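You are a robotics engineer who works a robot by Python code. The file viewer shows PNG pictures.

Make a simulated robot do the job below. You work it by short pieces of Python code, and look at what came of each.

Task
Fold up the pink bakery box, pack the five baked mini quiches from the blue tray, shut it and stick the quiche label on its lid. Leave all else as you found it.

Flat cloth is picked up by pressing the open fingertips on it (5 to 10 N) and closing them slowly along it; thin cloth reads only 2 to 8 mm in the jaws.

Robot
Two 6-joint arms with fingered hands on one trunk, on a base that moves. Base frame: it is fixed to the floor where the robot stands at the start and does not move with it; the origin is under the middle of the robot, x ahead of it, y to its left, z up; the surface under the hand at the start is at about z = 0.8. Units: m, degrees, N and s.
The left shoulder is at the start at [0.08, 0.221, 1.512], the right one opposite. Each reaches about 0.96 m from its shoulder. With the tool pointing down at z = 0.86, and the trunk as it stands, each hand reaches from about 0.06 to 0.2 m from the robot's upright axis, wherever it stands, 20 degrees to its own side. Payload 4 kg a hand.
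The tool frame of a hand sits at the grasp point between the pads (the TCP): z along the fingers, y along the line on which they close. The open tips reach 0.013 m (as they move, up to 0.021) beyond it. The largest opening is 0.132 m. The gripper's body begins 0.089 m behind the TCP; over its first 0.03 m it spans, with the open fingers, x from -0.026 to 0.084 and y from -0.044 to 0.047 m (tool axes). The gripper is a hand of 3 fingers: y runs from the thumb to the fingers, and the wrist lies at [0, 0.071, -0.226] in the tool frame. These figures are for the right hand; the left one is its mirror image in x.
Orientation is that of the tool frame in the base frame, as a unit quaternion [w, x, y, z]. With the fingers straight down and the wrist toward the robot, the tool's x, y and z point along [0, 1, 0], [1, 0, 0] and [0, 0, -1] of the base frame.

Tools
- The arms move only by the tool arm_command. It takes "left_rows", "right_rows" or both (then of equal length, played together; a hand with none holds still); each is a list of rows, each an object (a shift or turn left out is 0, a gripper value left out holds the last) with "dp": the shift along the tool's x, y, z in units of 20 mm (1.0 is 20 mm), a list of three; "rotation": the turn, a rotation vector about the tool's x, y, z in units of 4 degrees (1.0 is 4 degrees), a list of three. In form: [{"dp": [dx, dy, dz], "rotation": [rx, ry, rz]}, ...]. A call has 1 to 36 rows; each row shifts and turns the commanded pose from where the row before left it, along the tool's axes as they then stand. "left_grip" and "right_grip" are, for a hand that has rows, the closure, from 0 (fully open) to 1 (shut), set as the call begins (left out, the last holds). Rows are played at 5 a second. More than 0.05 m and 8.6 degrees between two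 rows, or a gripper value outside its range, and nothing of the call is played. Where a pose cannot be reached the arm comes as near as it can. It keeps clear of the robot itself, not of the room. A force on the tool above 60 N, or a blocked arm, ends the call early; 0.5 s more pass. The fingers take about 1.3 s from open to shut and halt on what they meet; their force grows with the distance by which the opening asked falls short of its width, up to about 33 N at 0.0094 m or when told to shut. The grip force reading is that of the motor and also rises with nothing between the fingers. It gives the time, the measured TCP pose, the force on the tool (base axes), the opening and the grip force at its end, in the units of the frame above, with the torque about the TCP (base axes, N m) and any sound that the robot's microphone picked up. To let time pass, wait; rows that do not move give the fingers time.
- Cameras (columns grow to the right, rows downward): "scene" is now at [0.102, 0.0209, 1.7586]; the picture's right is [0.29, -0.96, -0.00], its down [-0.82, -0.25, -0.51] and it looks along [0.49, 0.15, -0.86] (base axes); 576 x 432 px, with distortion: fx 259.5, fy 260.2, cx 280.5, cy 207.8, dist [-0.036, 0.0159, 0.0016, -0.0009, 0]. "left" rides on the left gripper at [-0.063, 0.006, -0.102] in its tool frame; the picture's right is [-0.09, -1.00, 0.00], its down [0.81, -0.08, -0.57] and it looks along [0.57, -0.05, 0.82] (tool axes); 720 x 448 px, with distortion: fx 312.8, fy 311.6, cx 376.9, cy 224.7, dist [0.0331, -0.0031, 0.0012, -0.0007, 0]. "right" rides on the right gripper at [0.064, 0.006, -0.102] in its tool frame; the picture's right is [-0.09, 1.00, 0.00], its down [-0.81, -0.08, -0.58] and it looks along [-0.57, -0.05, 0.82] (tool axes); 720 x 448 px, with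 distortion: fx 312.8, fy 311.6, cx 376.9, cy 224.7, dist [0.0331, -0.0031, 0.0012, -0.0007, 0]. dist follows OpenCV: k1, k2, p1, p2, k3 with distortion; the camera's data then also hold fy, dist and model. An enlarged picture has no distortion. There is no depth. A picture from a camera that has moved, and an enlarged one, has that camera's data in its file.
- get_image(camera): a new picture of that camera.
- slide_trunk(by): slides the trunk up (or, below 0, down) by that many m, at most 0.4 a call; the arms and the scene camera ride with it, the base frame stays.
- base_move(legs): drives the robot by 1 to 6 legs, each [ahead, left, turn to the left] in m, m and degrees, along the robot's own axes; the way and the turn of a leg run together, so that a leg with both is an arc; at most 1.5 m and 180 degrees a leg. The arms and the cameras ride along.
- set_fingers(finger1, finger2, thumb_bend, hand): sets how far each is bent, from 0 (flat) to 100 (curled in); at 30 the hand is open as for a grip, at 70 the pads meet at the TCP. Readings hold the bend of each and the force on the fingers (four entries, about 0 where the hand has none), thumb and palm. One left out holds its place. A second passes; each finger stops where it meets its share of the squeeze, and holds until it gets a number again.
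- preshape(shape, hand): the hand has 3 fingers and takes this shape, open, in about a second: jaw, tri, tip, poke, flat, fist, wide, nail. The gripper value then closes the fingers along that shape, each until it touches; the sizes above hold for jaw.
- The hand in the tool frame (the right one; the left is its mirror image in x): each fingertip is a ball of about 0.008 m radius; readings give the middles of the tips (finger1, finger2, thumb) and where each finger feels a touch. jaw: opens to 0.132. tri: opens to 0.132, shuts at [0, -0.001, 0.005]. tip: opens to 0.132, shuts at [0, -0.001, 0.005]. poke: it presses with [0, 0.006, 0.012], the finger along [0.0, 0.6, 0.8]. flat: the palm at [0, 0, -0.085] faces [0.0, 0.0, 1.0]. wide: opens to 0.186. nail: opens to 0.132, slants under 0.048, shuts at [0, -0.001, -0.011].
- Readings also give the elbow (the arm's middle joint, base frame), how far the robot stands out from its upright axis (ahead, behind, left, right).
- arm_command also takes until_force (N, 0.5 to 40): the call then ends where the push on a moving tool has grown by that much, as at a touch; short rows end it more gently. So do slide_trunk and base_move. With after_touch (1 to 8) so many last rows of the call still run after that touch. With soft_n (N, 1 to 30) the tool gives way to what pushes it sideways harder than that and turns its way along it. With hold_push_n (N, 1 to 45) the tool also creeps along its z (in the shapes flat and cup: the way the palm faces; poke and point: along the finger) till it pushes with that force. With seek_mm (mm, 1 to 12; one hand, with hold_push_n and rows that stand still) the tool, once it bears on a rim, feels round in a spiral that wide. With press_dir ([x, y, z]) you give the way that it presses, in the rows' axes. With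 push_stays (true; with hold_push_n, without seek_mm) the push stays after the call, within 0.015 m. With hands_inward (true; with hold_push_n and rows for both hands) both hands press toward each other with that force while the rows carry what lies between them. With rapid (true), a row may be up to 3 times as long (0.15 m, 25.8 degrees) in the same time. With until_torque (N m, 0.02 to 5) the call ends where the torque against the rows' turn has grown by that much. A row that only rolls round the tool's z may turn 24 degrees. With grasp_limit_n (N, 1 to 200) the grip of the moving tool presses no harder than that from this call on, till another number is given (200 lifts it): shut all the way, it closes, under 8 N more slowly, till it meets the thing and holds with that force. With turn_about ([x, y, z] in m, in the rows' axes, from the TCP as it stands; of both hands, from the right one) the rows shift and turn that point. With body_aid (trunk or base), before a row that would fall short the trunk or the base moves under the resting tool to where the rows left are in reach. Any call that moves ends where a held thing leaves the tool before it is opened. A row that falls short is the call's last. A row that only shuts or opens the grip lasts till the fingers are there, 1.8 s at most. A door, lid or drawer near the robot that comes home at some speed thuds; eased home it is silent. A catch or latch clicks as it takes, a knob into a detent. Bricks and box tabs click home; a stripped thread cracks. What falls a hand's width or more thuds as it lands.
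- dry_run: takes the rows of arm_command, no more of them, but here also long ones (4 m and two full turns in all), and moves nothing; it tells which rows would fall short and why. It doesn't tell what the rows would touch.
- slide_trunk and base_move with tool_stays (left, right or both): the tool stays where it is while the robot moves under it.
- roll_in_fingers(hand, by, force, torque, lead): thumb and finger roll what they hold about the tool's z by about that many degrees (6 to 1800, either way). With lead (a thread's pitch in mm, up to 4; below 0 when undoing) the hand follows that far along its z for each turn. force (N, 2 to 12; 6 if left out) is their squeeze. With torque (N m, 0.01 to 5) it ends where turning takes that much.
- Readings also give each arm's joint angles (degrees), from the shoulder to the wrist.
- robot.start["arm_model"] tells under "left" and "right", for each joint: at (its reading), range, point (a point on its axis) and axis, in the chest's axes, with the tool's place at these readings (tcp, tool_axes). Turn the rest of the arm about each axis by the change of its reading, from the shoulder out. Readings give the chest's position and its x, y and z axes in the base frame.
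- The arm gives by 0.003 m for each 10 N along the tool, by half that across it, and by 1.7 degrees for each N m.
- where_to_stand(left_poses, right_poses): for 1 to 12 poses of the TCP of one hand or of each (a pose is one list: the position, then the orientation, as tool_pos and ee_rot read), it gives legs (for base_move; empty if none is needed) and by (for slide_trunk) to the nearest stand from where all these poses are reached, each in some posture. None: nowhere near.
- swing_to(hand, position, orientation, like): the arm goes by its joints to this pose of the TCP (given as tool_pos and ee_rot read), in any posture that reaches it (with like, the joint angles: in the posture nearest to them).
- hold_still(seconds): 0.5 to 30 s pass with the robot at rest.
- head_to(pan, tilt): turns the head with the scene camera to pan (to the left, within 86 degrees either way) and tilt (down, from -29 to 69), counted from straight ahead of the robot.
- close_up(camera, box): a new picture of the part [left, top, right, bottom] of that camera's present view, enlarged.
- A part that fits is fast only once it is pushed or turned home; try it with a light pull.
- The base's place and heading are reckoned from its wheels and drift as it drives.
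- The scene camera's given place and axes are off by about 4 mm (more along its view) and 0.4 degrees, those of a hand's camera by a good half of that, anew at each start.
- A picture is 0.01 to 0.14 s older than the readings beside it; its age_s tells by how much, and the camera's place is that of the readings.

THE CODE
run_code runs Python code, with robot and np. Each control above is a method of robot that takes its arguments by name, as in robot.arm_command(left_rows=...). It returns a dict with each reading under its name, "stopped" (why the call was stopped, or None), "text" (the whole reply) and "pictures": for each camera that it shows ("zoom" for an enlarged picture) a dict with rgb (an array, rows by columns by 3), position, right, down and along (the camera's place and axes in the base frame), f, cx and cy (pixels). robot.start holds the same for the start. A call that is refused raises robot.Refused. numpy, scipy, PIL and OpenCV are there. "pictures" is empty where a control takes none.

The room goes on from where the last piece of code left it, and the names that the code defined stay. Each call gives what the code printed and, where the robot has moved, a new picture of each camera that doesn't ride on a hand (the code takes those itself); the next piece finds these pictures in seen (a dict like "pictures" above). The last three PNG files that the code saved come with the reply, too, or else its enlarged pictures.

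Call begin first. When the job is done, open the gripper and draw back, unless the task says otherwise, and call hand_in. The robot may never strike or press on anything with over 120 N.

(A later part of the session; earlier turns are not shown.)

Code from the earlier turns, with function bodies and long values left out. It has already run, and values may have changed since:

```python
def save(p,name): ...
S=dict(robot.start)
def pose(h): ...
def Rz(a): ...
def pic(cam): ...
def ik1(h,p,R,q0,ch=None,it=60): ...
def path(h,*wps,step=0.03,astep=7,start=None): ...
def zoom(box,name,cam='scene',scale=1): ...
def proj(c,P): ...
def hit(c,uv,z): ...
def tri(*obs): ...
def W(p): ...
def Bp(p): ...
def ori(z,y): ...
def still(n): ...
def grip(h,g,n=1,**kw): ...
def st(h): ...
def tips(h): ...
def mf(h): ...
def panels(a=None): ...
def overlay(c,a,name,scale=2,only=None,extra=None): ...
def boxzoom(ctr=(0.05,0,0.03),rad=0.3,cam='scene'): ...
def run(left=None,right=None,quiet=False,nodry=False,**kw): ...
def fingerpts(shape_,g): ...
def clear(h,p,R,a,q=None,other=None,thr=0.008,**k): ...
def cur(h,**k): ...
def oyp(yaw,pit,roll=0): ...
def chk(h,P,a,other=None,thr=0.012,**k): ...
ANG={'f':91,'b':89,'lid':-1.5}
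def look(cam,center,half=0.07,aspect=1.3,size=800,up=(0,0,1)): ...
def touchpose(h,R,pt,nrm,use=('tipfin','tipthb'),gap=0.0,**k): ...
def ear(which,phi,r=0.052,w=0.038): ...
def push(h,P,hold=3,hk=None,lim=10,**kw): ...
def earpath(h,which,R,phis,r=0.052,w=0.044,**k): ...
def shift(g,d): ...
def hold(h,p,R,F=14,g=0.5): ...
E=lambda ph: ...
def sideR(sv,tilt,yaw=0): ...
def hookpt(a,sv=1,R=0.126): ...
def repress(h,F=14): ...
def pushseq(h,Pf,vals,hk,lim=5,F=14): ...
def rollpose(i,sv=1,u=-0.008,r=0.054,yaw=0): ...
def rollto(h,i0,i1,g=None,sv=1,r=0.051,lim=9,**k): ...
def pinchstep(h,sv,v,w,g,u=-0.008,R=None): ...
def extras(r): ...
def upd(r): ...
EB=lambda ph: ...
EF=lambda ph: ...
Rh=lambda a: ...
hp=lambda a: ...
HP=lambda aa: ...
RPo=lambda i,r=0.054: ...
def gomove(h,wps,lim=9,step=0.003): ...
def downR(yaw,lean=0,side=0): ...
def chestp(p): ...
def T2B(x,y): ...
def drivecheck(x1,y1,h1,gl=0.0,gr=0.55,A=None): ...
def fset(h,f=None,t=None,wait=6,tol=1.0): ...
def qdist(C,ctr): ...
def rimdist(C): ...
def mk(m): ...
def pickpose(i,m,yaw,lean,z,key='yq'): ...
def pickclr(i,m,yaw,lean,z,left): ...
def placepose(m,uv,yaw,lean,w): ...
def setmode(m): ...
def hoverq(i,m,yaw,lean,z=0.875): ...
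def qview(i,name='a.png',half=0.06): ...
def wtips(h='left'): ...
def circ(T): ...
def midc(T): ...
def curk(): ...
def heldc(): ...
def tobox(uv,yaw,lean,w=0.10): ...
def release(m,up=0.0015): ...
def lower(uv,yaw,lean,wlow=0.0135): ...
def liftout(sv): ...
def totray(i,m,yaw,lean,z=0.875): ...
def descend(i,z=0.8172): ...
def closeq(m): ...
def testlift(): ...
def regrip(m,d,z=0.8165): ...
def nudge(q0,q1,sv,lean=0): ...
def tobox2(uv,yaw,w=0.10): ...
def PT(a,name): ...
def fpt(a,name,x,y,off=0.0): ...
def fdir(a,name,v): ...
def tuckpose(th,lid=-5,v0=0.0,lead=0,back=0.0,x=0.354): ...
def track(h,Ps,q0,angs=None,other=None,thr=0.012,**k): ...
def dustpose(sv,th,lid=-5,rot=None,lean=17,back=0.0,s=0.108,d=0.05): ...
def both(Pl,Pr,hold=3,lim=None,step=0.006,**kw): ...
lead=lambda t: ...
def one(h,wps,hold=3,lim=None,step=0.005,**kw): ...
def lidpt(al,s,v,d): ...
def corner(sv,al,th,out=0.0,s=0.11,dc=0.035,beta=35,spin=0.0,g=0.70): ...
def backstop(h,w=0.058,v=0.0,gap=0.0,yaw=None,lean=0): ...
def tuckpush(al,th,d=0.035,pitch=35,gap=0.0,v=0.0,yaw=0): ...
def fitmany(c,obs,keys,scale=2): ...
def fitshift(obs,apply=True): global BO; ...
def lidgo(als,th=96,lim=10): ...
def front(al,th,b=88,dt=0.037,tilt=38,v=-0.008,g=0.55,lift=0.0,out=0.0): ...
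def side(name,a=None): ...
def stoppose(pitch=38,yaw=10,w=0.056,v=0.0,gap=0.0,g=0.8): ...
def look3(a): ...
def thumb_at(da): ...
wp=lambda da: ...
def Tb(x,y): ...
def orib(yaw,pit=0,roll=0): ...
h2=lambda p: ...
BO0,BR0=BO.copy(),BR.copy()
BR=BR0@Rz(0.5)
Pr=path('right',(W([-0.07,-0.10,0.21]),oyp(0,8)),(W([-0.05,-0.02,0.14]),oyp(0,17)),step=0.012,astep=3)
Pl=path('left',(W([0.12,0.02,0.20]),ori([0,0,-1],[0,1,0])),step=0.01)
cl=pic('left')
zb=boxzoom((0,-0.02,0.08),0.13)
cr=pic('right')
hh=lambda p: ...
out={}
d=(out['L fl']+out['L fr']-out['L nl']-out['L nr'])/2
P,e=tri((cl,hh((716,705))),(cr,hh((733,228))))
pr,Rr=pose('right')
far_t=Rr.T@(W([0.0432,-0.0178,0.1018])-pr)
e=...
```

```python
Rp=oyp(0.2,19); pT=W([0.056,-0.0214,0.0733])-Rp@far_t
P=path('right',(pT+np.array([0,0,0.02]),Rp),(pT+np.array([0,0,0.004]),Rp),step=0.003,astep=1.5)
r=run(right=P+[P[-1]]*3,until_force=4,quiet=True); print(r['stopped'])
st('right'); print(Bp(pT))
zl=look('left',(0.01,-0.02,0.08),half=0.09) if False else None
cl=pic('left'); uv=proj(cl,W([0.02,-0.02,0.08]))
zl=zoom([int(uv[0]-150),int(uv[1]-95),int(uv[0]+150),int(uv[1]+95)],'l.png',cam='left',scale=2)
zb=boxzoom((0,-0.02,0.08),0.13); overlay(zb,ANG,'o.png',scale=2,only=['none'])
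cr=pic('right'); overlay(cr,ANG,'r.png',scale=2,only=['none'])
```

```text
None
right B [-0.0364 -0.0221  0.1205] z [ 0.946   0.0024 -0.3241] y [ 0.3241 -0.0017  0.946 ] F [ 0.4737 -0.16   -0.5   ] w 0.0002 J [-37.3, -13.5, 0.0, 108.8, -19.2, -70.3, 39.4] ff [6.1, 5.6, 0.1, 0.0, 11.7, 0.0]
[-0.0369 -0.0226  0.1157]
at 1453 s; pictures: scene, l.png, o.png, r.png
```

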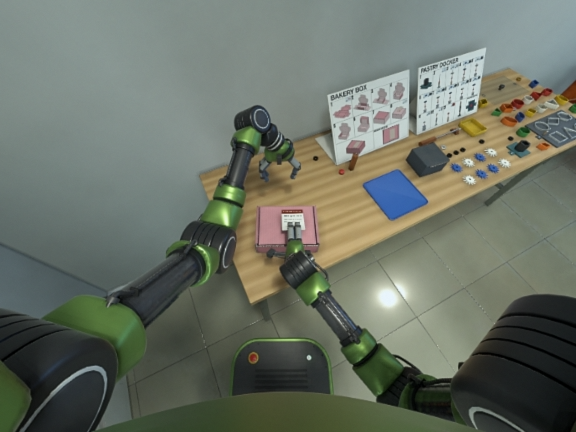

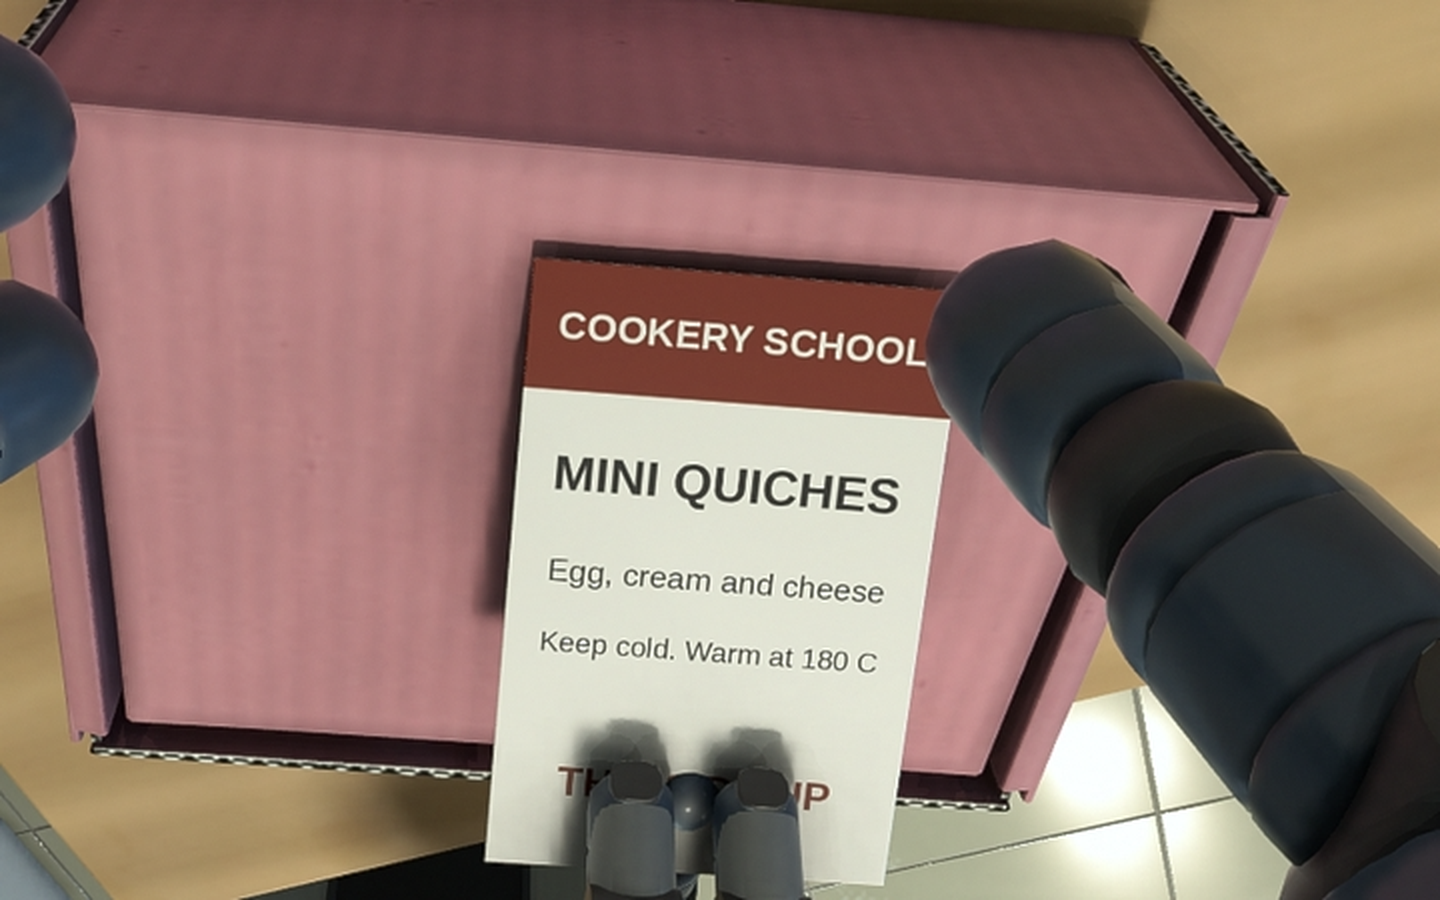

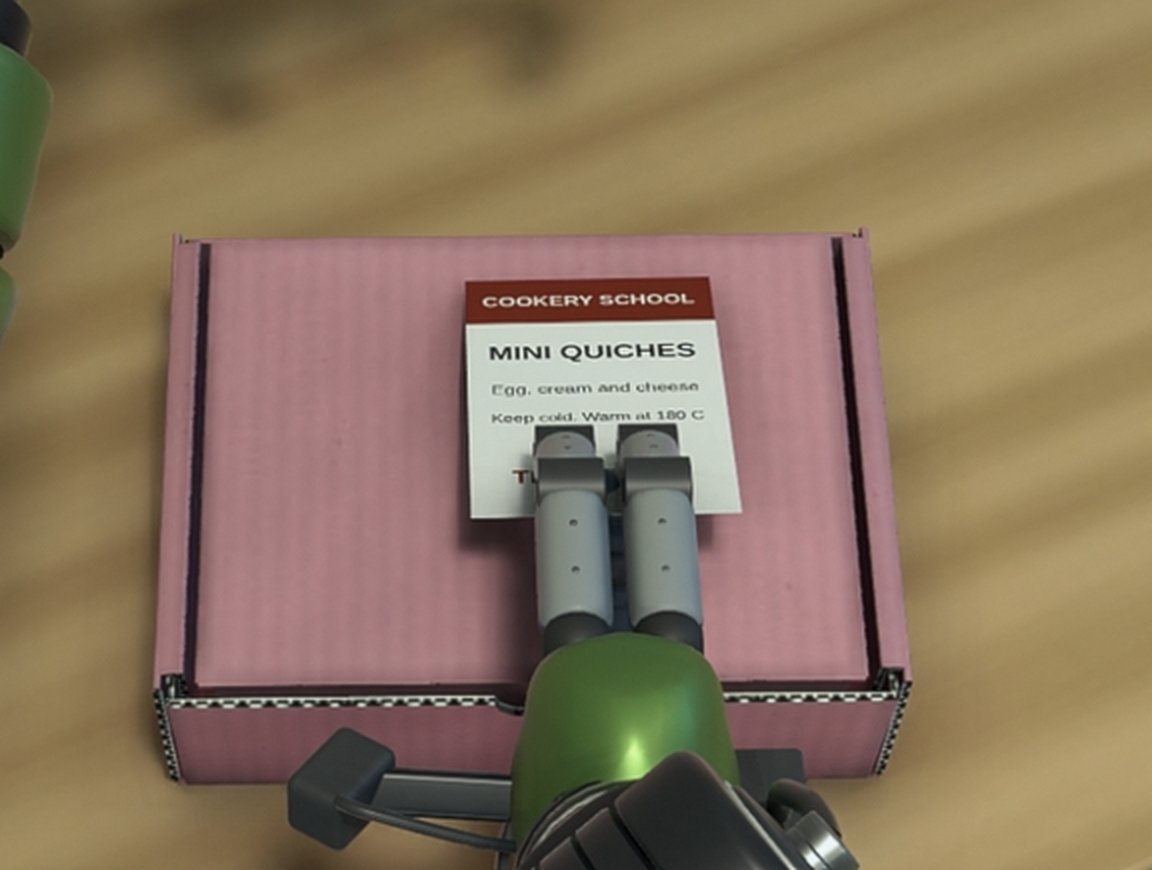

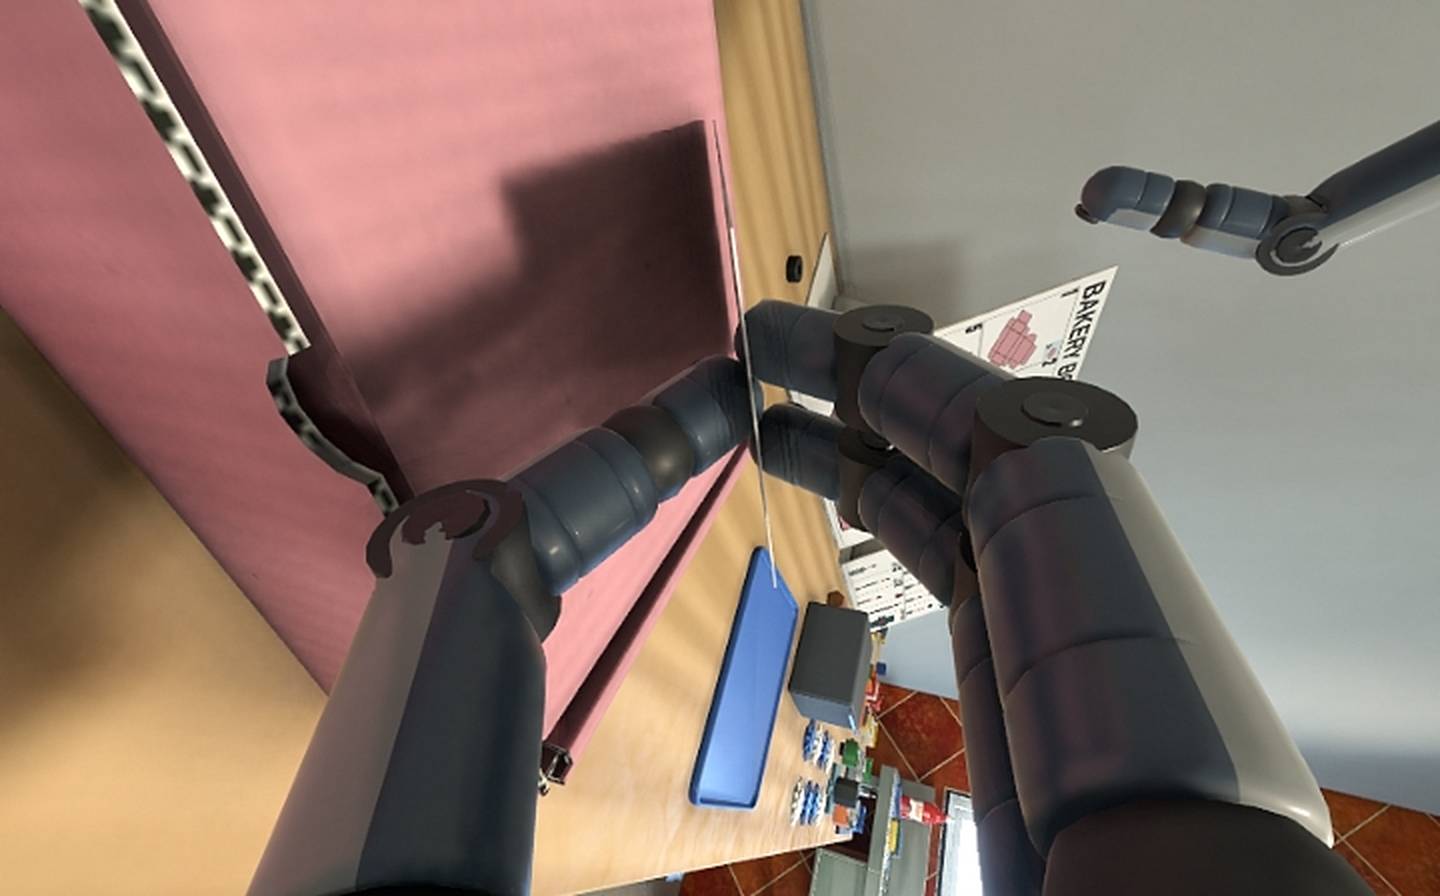

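```python
P=path('right',(pT+np.array([0,0,-0.0002]),Rp),step=0.0015,astep=1.5)
r=run(right=P+[P[-1]]*3,until_force=4,quiet=True); print(r['stopped'])
st('right')
cl=pic('left'); uv=proj(cl,W([0.02,-0.02,0.08]))
zl=zoom([int(uv[0]-150),int(uv[1]-95),int(uv[0]+150),int(uv[1]+95)],'l.png',cam='left',scale=2)
cr=pic('right'); overlay(cr,ANG,'r.png',scale=2,only=['none'])
grip('left',0.97,6)
Rdl=ori([0,0,-1],[0,1,0])
Pl=path('left',(W([0.075,-0.021,0.14]),Rdl),(W([0.062,-0.021,0.105]),Rdl),step=0.008)
print(chk('left',Pl,ANG,other=cur('right',g=1.0),g=0.97))
```

```text
None
right B [-0.0359 -0.0216  0.1141] z [ 0.9467  0.0066 -0.322 ] y [ 0.322  -0.0013  0.9467] F [0.3188 0.6312 0.2   ] w 0.0002 J [-37.5, -13.6, 0.0, 107.8, -19.4, -69.4, 39.9] ff [6.2, 5.6, 0.0, 0.1, 11.6, 0.0]
([], array([-19.71  ,  28.9735,   0.    ,  67.2422,  37.6354, -82.2458, 109.5082]))
at 1458 s; pictures: scene, l.png, r.png
```

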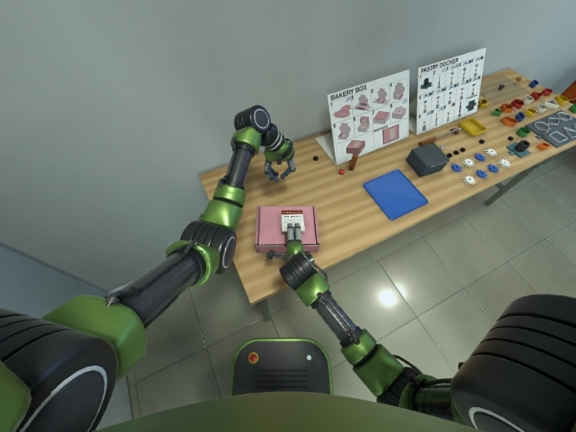

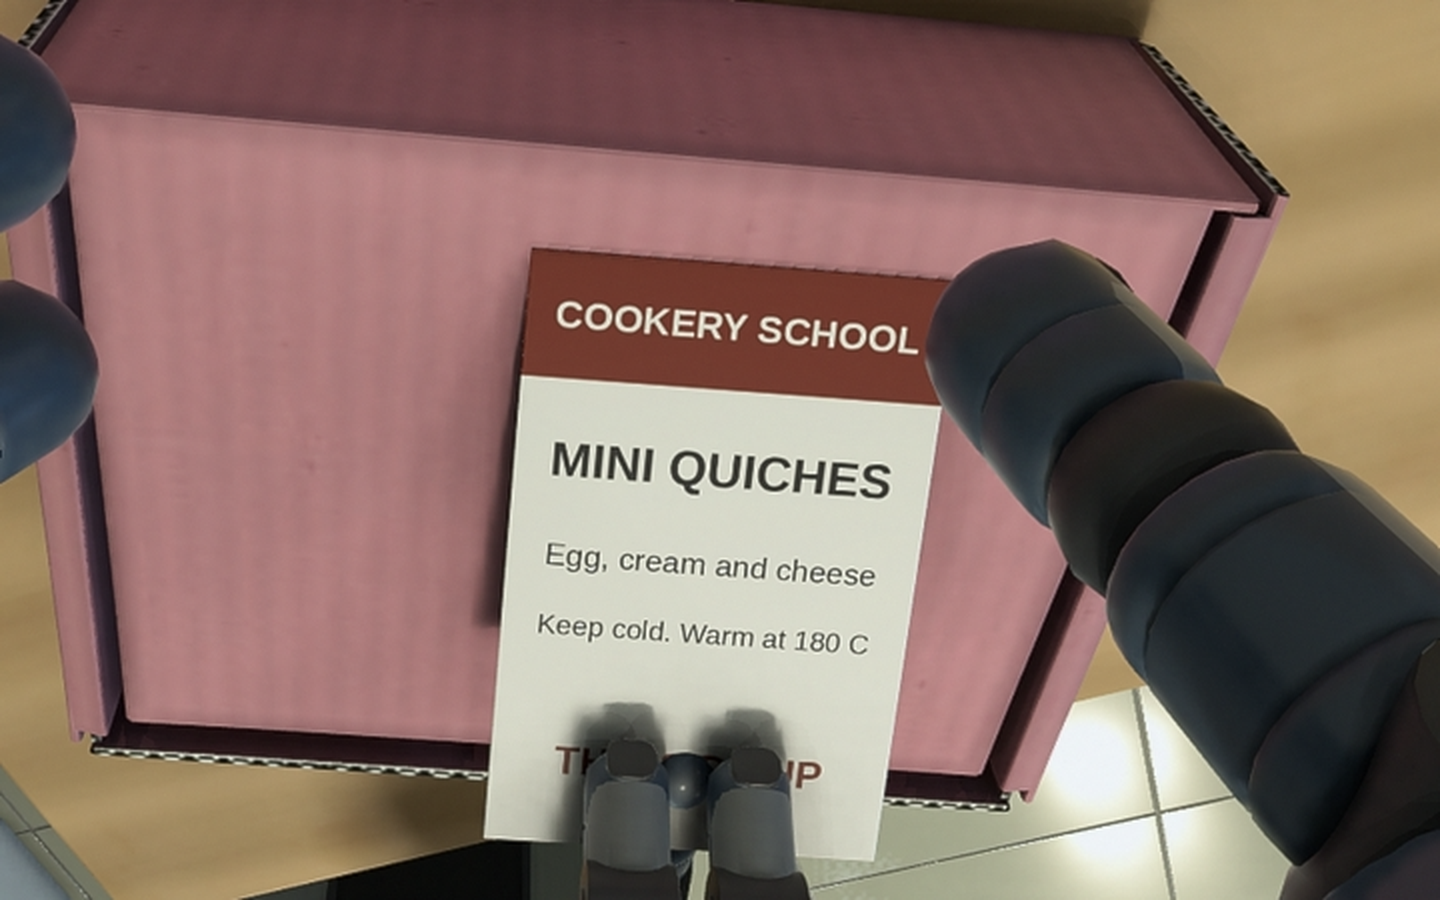

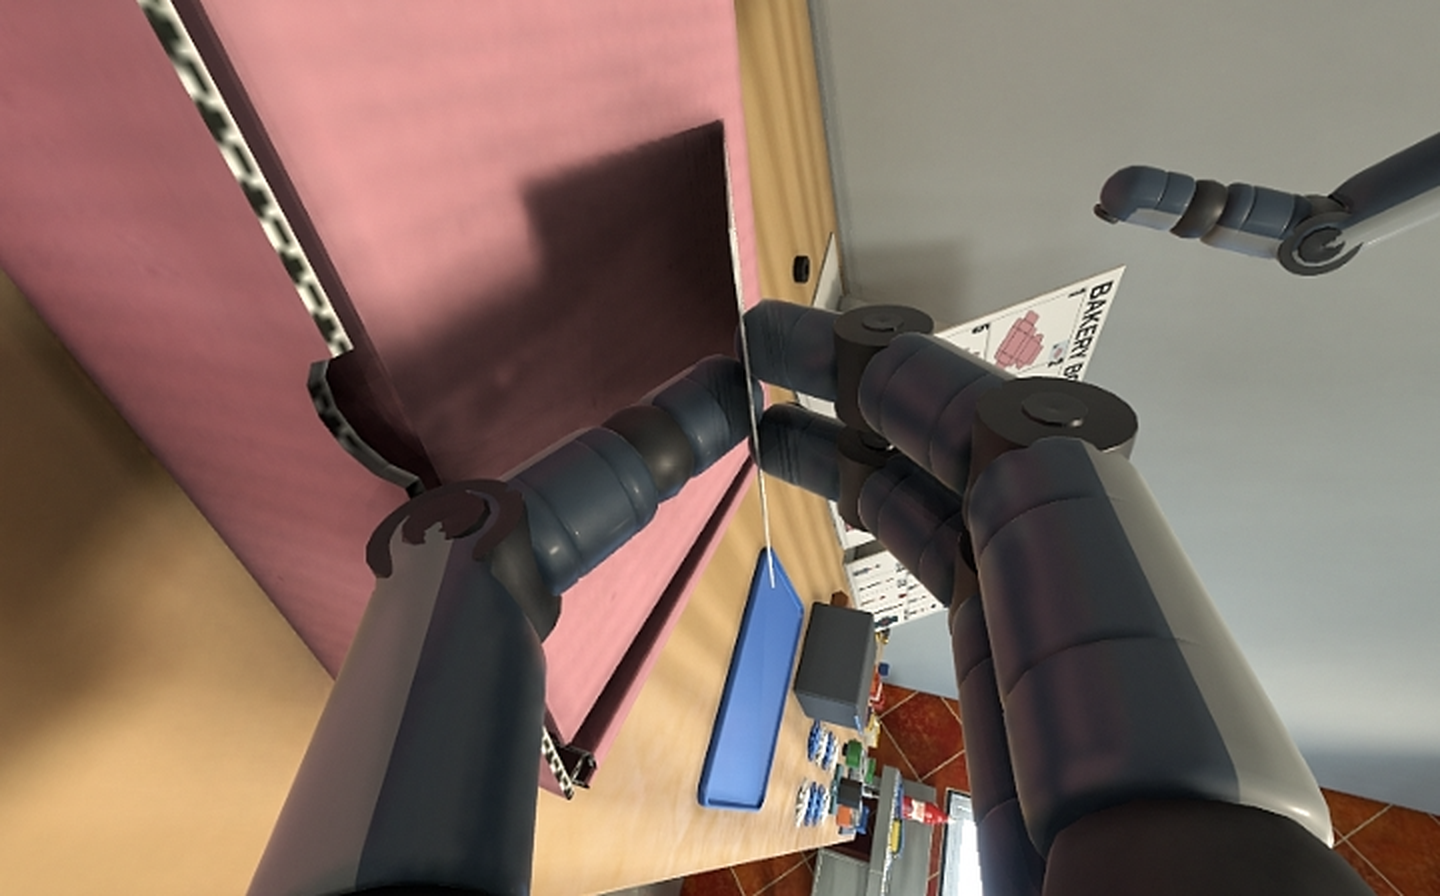

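```python
for w in (0.0745,0.076): print(Bp(hit(zl,hh((532,249)),0.8+w)),Bp(hit(zl,hh((945,281)),0.8+w)),Bp(hit(zl,hh((1212,211)),0.8+w)))
Pl=path('left',(W([0.075,-0.021,0.14]),Rdl),(W([0.061,-0.025,0.103]),Rdl),step=0.008)
r=run(left=Pl+[Pl[-1]]*3,quiet=True)
st('left'); print(tips('left'))
cl=pic('left'); save(cl,'l.png')
zb=boxzoom((0.03,-0.02,0.08),0.10); overlay(zb,ANG,'o.png',scale=2,only=['none'])
cr=pic('right'); save(cr,'r.png')
```

```text
[0.0571 0.0199 0.0745] [ 0.0574 -0.0534  0.0745] [ 0.0751 -0.0956  0.0745]
[0.058 0.02  0.076] [ 0.0582 -0.0528  0.076 ] [ 0.0759 -0.0947  0.076 ]
left B [ 0.0627 -0.0236  0.1025] z [-0.0023  0.0016 -1.    ] y [-0.0085  1.      0.0017] F [-1.2024 -0.1849 -0.2   ] w 0.0045 J [-20.2, 28.3, 0.0, 68.1, 37.3, -81.8, 110.4] ff [0.0, 0.0, 0.0, 0.0, 0.0, 0.0]
[[ 0.0747 -0.0143  0.0975]
 [ 0.0509 -0.0139  0.0972]
 [ 0.0631 -0.0344  0.0978]]
at 1462 s; pictures: scene, l.png, o.png, r.png
```

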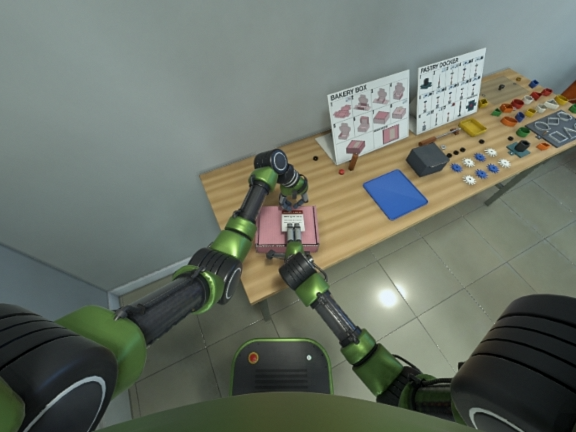

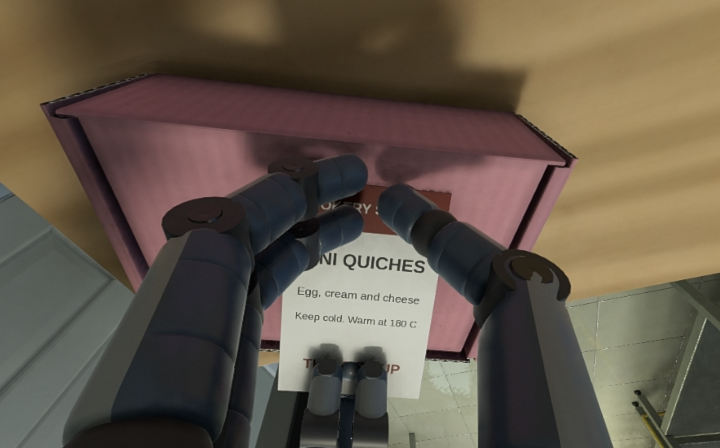

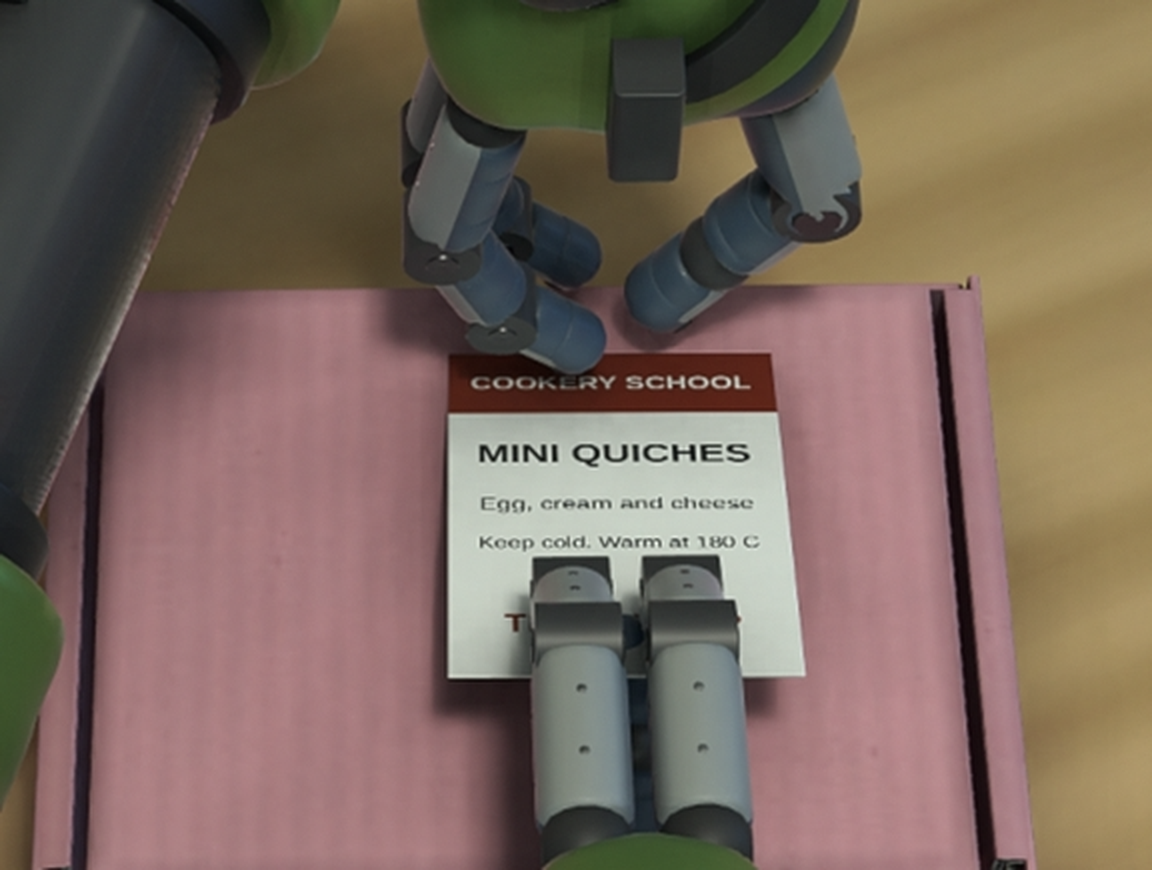

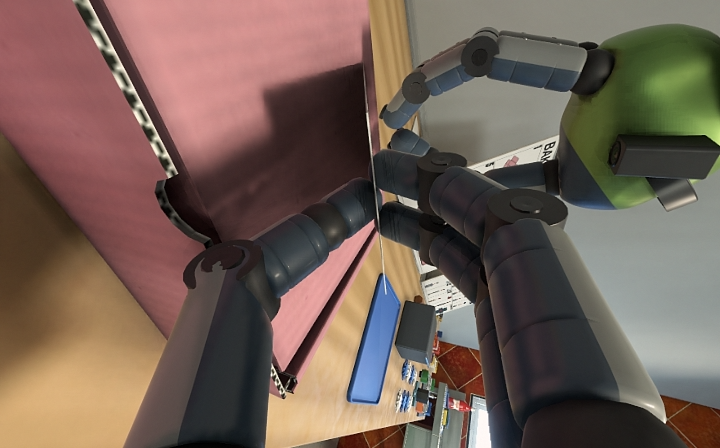

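```python
Pl=path('left',(W([0.059,-0.029,0.099]),Rdl),step=0.003)
r=run(left=Pl+[Pl[-1]]*3,quiet=True); st('left')
r=upd(robot.arm_command(left_rows=still(12),hold_push_n=3,push_stays=True))
print(r['stopped']); st('left'); st('right'); print(tips('left'),S.get('left_touch'),mf('left'))
cl=pic('left'); save(cl,'l.png')
zb=boxzoom((0.03,-0.02,0.08),0.10); overlay(zb,ANG,'o.png',scale=2,only=['none'])
cr=pic('right'); save(cr,'r.png')
```

```text
left B [ 0.0577 -0.0283  0.0983] z [-0.0046  0.0033 -1.    ] y [0.0017 1.     0.0033] F [ 0.5037 -0.5712 -0.3   ] w 0.0045 J [-20.9, 28.2, 0.0, 67.7, 37.3, -81.4, 110.1] ff [0.0, 0.1, 0.1, 0.0, 0.0, 0.1]
None
left B [ 0.0587 -0.0296  0.0972] z [-0.0046  0.0033 -1.    ] y [0.0017 1.     0.0033] F [ 0.7587 -0.0663  3.    ] w 0.0045 J [-20.9, 28.3, 0.0, 67.2, 37.3, -81.1, 110.0] ff [0.0, 2.8, 0.0, 0.1, 0.0, 0.1]
right B [-0.0363 -0.0214  0.1138] z [ 0.9461  0.0004 -0.3238] y [0.3238 0.0051 0.9461] F [-0.9162  0.2251 -0.1   ] w 0.0003 J [-37.7, -13.4, 0.0, 107.6, -19.8, -69.7, 40.0] ff [6.7, 5.3, 0.1, 0.0, 12.4, 0.0]
[[ 0.0708 -0.0204  0.0922]
 [ 0.047  -0.0197  0.092 ]
 [ 0.0589 -0.0403  0.0925]] [None, [0.0156, 0.0078, 0.0145], None] [0.7633 0.3037 2.47  ]
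at 1466 s; pictures: scene, l.png, o.png, r.png
```

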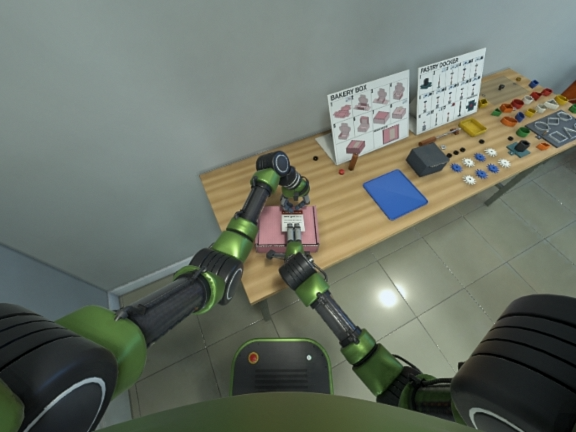

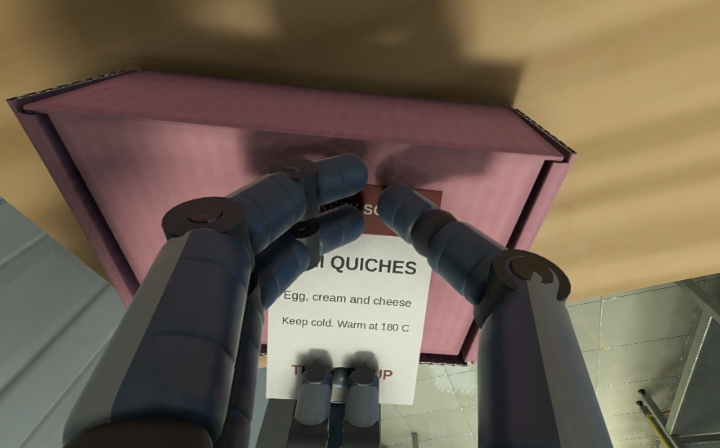

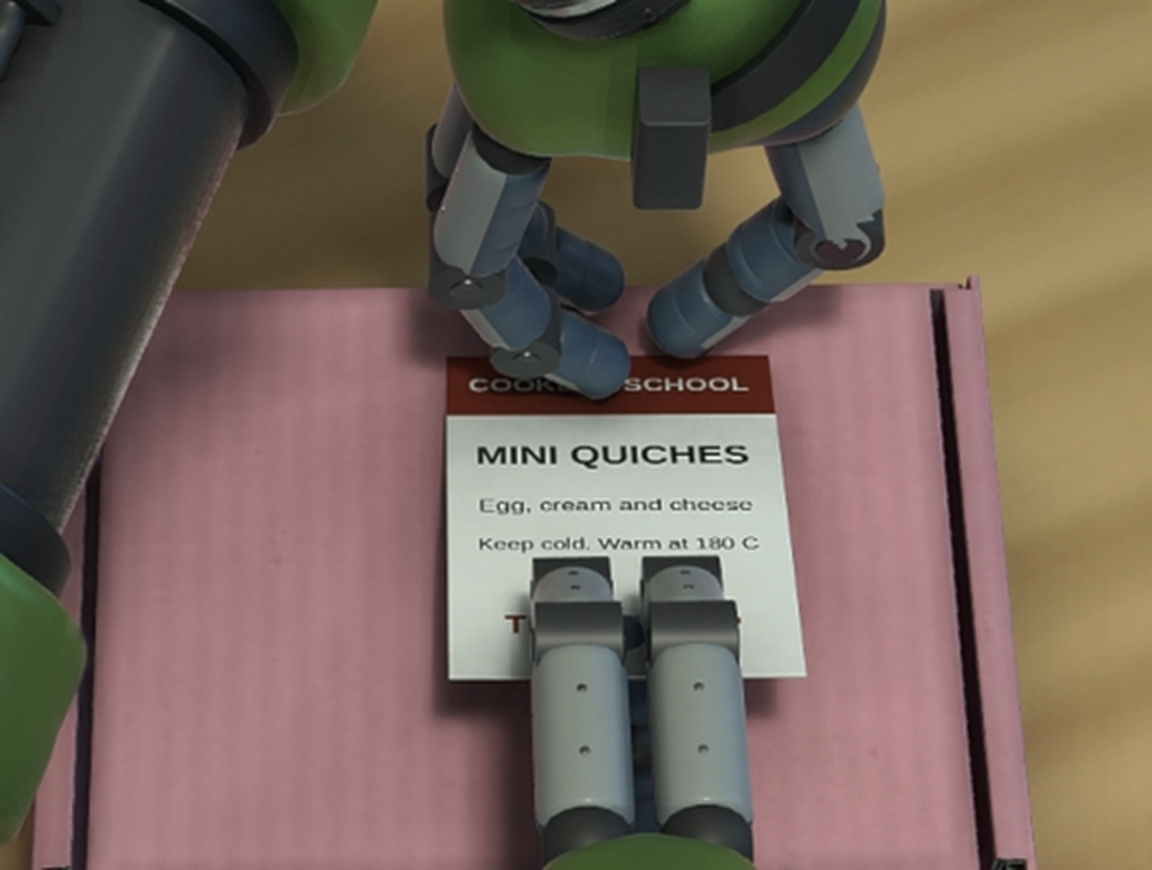

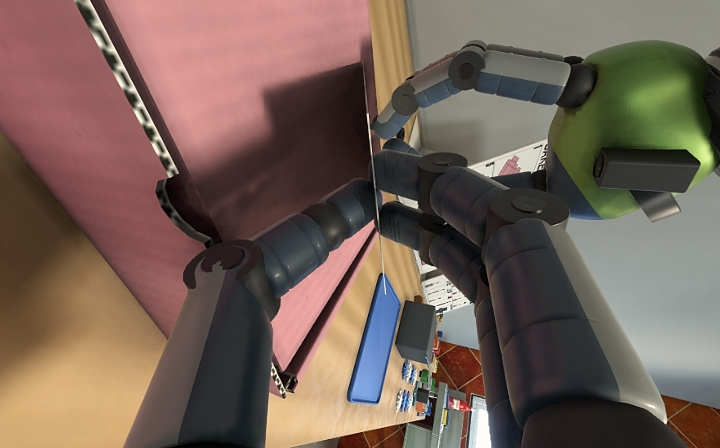

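```python
fset('right',62,70,wait=3)
st('left'); st('right')
zb=boxzoom((0.03,-0.02,0.08),0.10); overlay(zb,ANG,'o.png',scale=2,only=['none'])
cr=pic('right'); save(cr,'r.png')
```

```text
bend [63.0, 62.0, 67.0] tips y [ 0.02    0.0211 -0.017 ] z [0.0049 0.0048 0.0056] ff [0.1, 0.0, 0.0, 0.0, 0.3, 0.1] [None, None, [0.0003, -0.0081, 0.006]] None
left B [ 0.0582 -0.0291  0.0959] z [-0.0046  0.0033 -1.    ] y [0.0017 1.     0.0033] F [ 0.1562 -0.475   1.8   ] w 0.004 J [-20.8, 28.1, 0.0, 67.3, 37.4, -81.1, 109.9] ff [0.0, 2.0, 0.1, 0.0, 0.0, 0.1]
right B [-0.0361 -0.0214  0.1139] z [ 0.9461  0.0043 -0.3239] y [0.3238 0.0058 0.9461] F [-0.7313 -0.9774  0.3   ] w 0.0237 J [-37.7, -13.4, 0.0, 107.7, -19.8, -69.8, 40.0] ff [0.1, 0.0, 0.0, 0.0, 0.3, 0.1]
at 1472 s; pictures: scene, o.png, r.png
```

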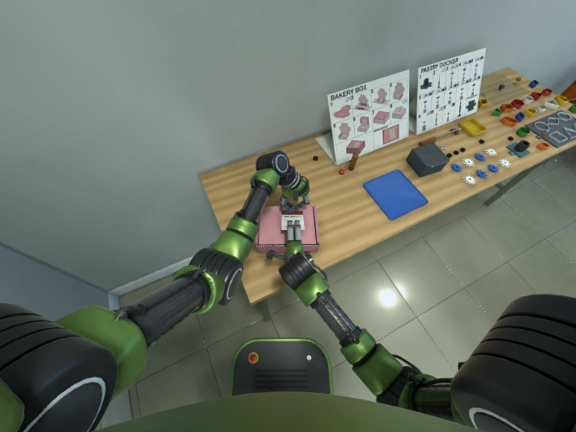

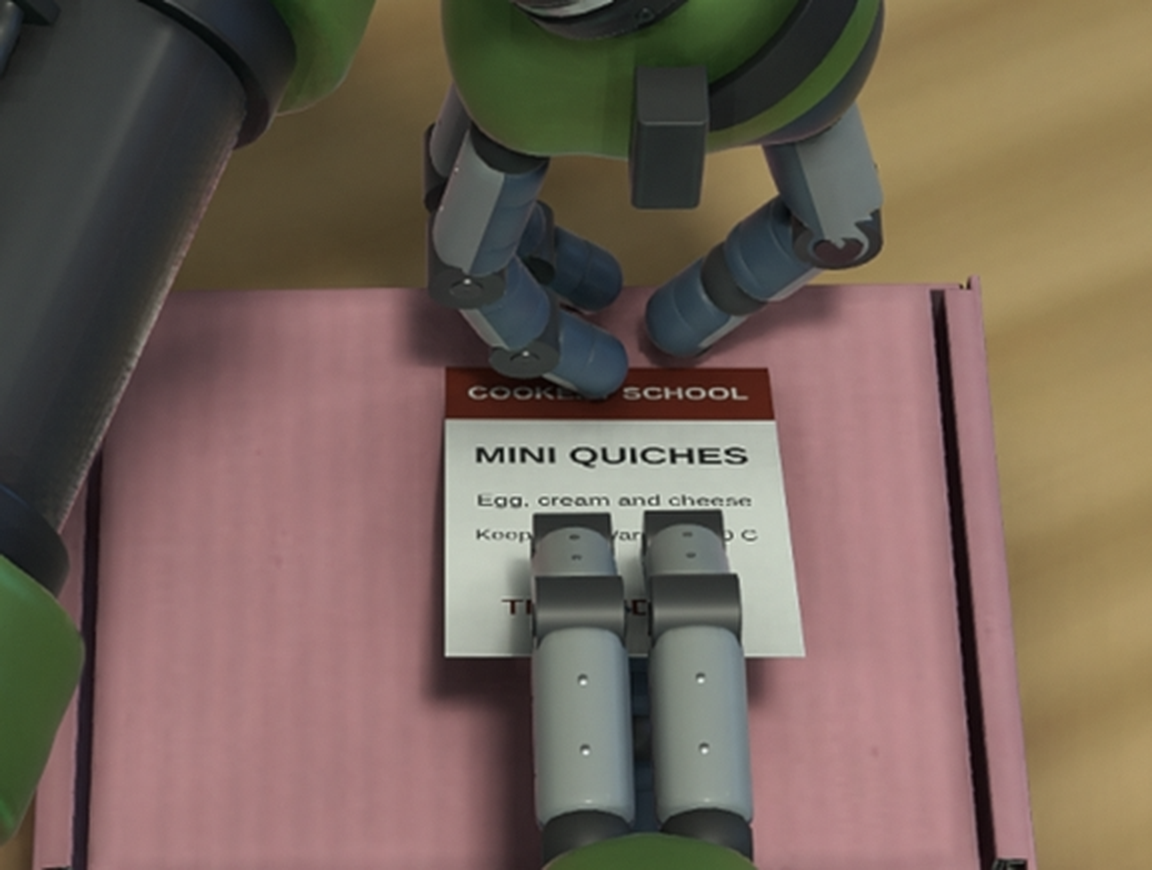

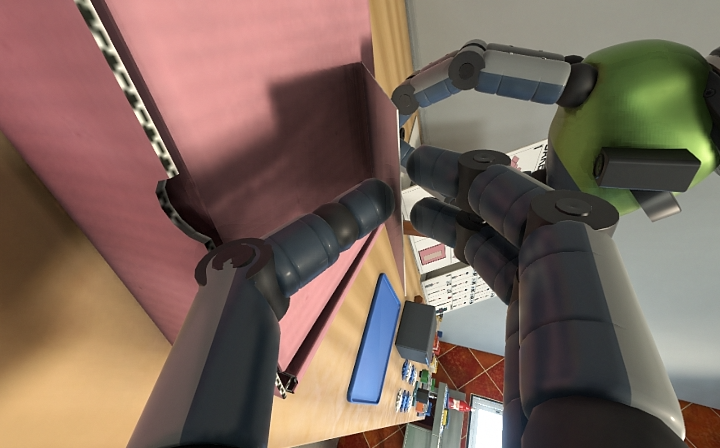

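```python
r=upd(robot.hold_still(seconds=1.0))
st('left'); st('right'); print(S['right_fingertips'],S['right_bend'],mf('left'),mf('right'),r.get('left_touch'),r.get('right_touch'))
print([l for l in r['text'].split('\n') if 'push' in l])
cr=pic('right'); save(cr,'r.png')
cl=pic('left'); save(cl,'l.png')
```

```text
left B [ 0.0587 -0.0293  0.0956] z [-0.0046  0.0033 -1.    ] y [0.0017 1.     0.0033] F [0.2576 1.1374 2.9   ] w 0.0046 J [-20.9, 28.2, 0.0, 67.1, 37.4, -80.9, 109.8] ff [0.0, 2.8, 0.1, 0.0, 0.0, 0.1]
right B [-0.0363 -0.0212  0.1138] z [ 0.9458  0.003  -0.3248] y [0.3247 0.0067 0.9458] F [ 0.445   0.5674 -1.    ] w 0.0177 J [-37.7, -13.4, 0.0, 107.6, -19.8, -69.8, 40.0] ff [0.1, 0.0, 0.1, 0.1, 0.5, 0.0]
[[0.0114, 0.02, 0.0049], [-0.0119, 0.0211, 0.0048], [0.0008, -0.0107, 0.0038]] [63.0, 62.0, 69.0] [0.3325 0.1093 1.68  ] [-0.2571 -0.2425 -0.32  ] [None, [0.0157, 0.0093, 0.0139], None] [None, None, [-0.0001, -0.0019, 0.0051]]
[]
at 1473 s; pictures: scene, r.png, l.png
```

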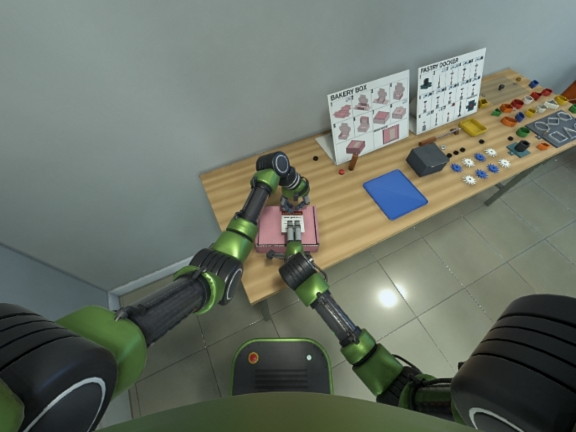

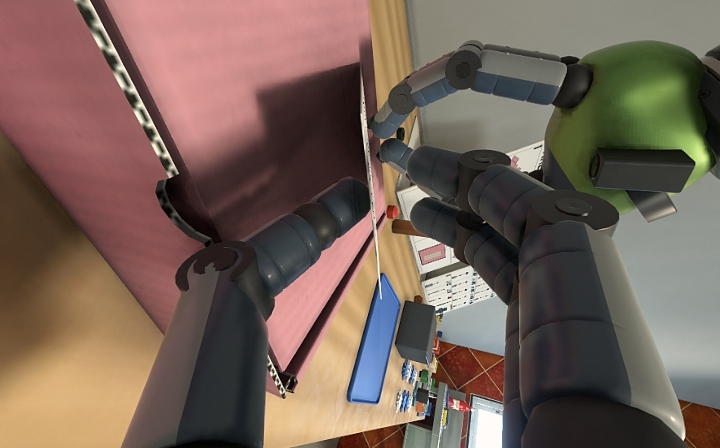

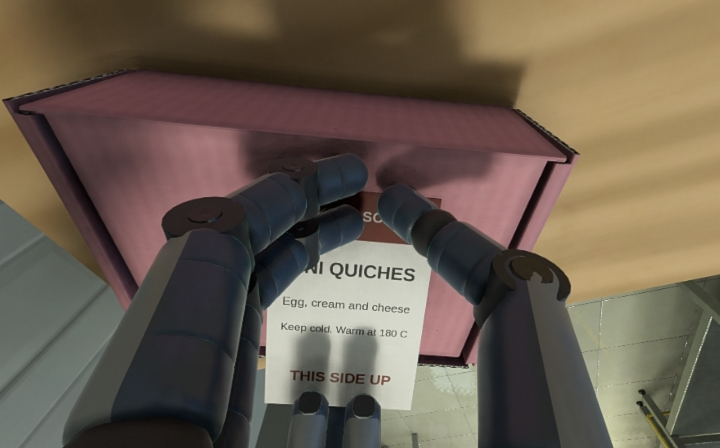

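```python
p,R=pose('right')
P=path('right',(p+BR@np.array([-0.02,0,0.0]),R),(p+BR@np.array([-0.05,0,-0.003]),R),step=0.004)
r=run(right=P+[P[-1]]*3,right_grip=0.9,quiet=True)
st('left'); st('right'); print(r.get('left_touch'))
zb=boxzoom((0.0,-0.02,0.08),0.11); overlay(zb,ANG,'o.png',scale=2,only=['none'])
cr=pic('right'); save(cr,'r.png')
cl=pic('left'); save(cl,'l.png')
```

```text
left B [ 0.0575 -0.029   0.0898] z [-0.0043  0.0013 -1.    ] y [0.0017 1.     0.0013] F [-1.1074 -0.1536  2.7   ] w 0.0046 J [-20.8, 28.2, 0.0, 66.3, 37.5, -80.2, 109.2] ff [1.1, 0.0, 0.0, 0.0, 2.3, 0.0]
right B [-0.0875 -0.0226  0.1108] z [ 0.9461  0.0043 -0.3239] y [0.3238 0.0058 0.9461] F [ 0.5375 -0.0338  0.2   ] w 0.0139 J [-44.4, -19.2, 0.0, 111.8, -22.6, -70.7, 47.2] ff [0.0, 0.0, 0.1, 0.0, 0.1, 0.0]
[[-0.0161, 0.0088, 0.0143], None, [0.0034, -0.0119, 0.0155]]
at 1477 s; pictures: scene, o.png, r.png, l.png
```

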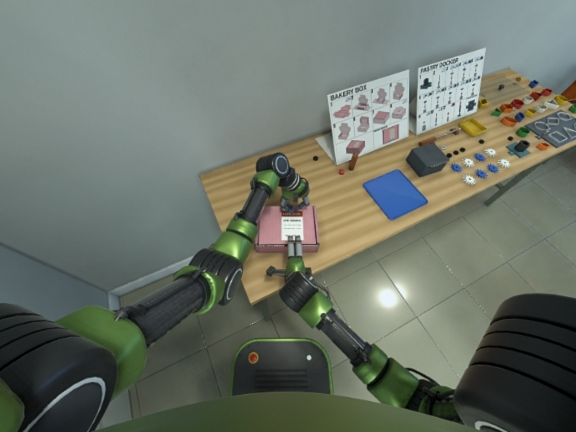

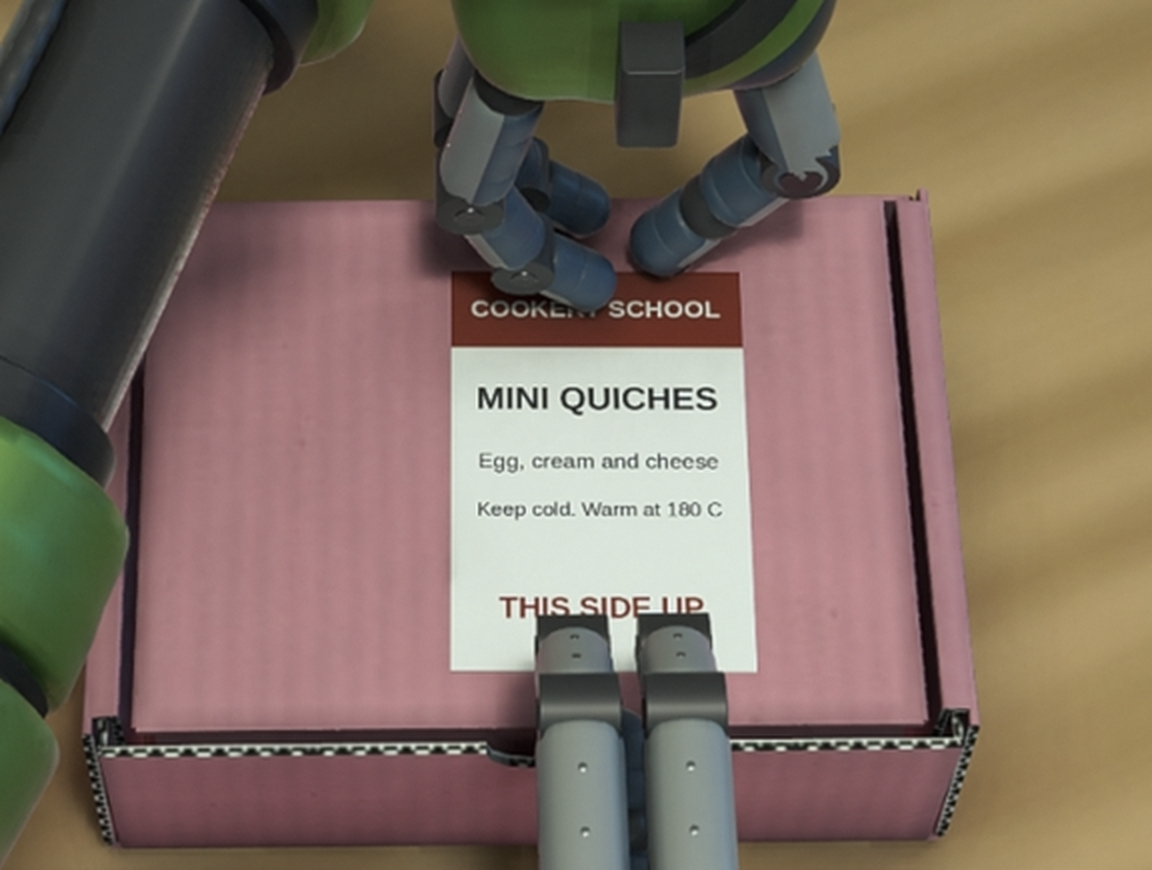

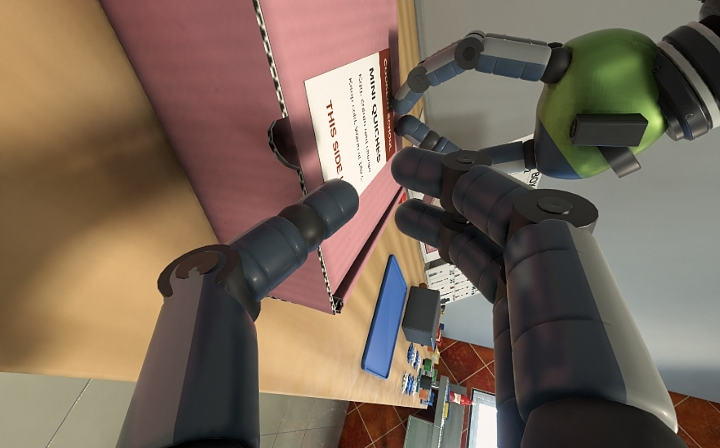

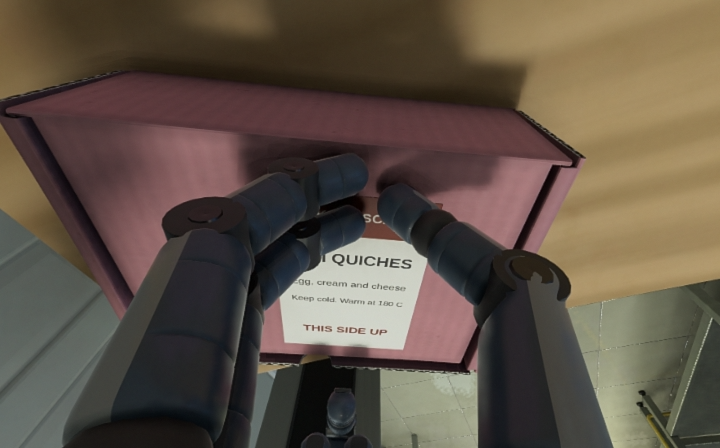

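```python
p,R=pose('right')
P=path('right',(p+BR@np.array([-0.03,-0.02,0.02]),R),(W([-0.12,-0.16,0.17]),R),step=0.015)
r=run(right=P+[P[-1]],quiet=True)
def presslabel(u,v,F=6,n=10,w0=None):
    w0=w0 if w0 is not None else 0.0905+0.033*(u-0.058)+0.004
    p=Bp(pose('left')[0])
    P=path('left',(W([p[0],p[1],p[2]+0.012]),Rdl),(W([u,v,w0+0.008]),Rdl),step=0.012)+path('left',(W([u,v,w0]),Rdl),step=0.004,start=(W([u,v,w0+0.008]),Rdl))
    run(left=P+[P[-1]],quiet=True)
    r=upd(robot.arm_command(left_rows=still(n),hold_push_n=F))
    for line in r['text'].split('\n'):
        if any(w in line for w in('sound','click','thud','crack','heard')): print('!!',line)
    print(Bp(pose('left')[0]),'F',np.round(BR.T@np.array(S['left_wrist_force']),1),'ff',S['left_finger forces'],r['stopped'])
    return r
r=presslabel(-0.003,-0.0195,F=6,n=14)
zb=boxzoom((0.0,-0.02,0.08),0.11); overlay(zb,ANG,'o.png',scale=2,only=['none'])
cr=pic('right'); save(cr,'r.png')
```

```text
[-0.0007 -0.0194  0.0881] F [-0.9 -0.1  5.8] ff [2.1, 0.0, 0.0, 0.1, 3.7, 0.0] None
at 1485 s; pictures: scene, o.png, r.png
```

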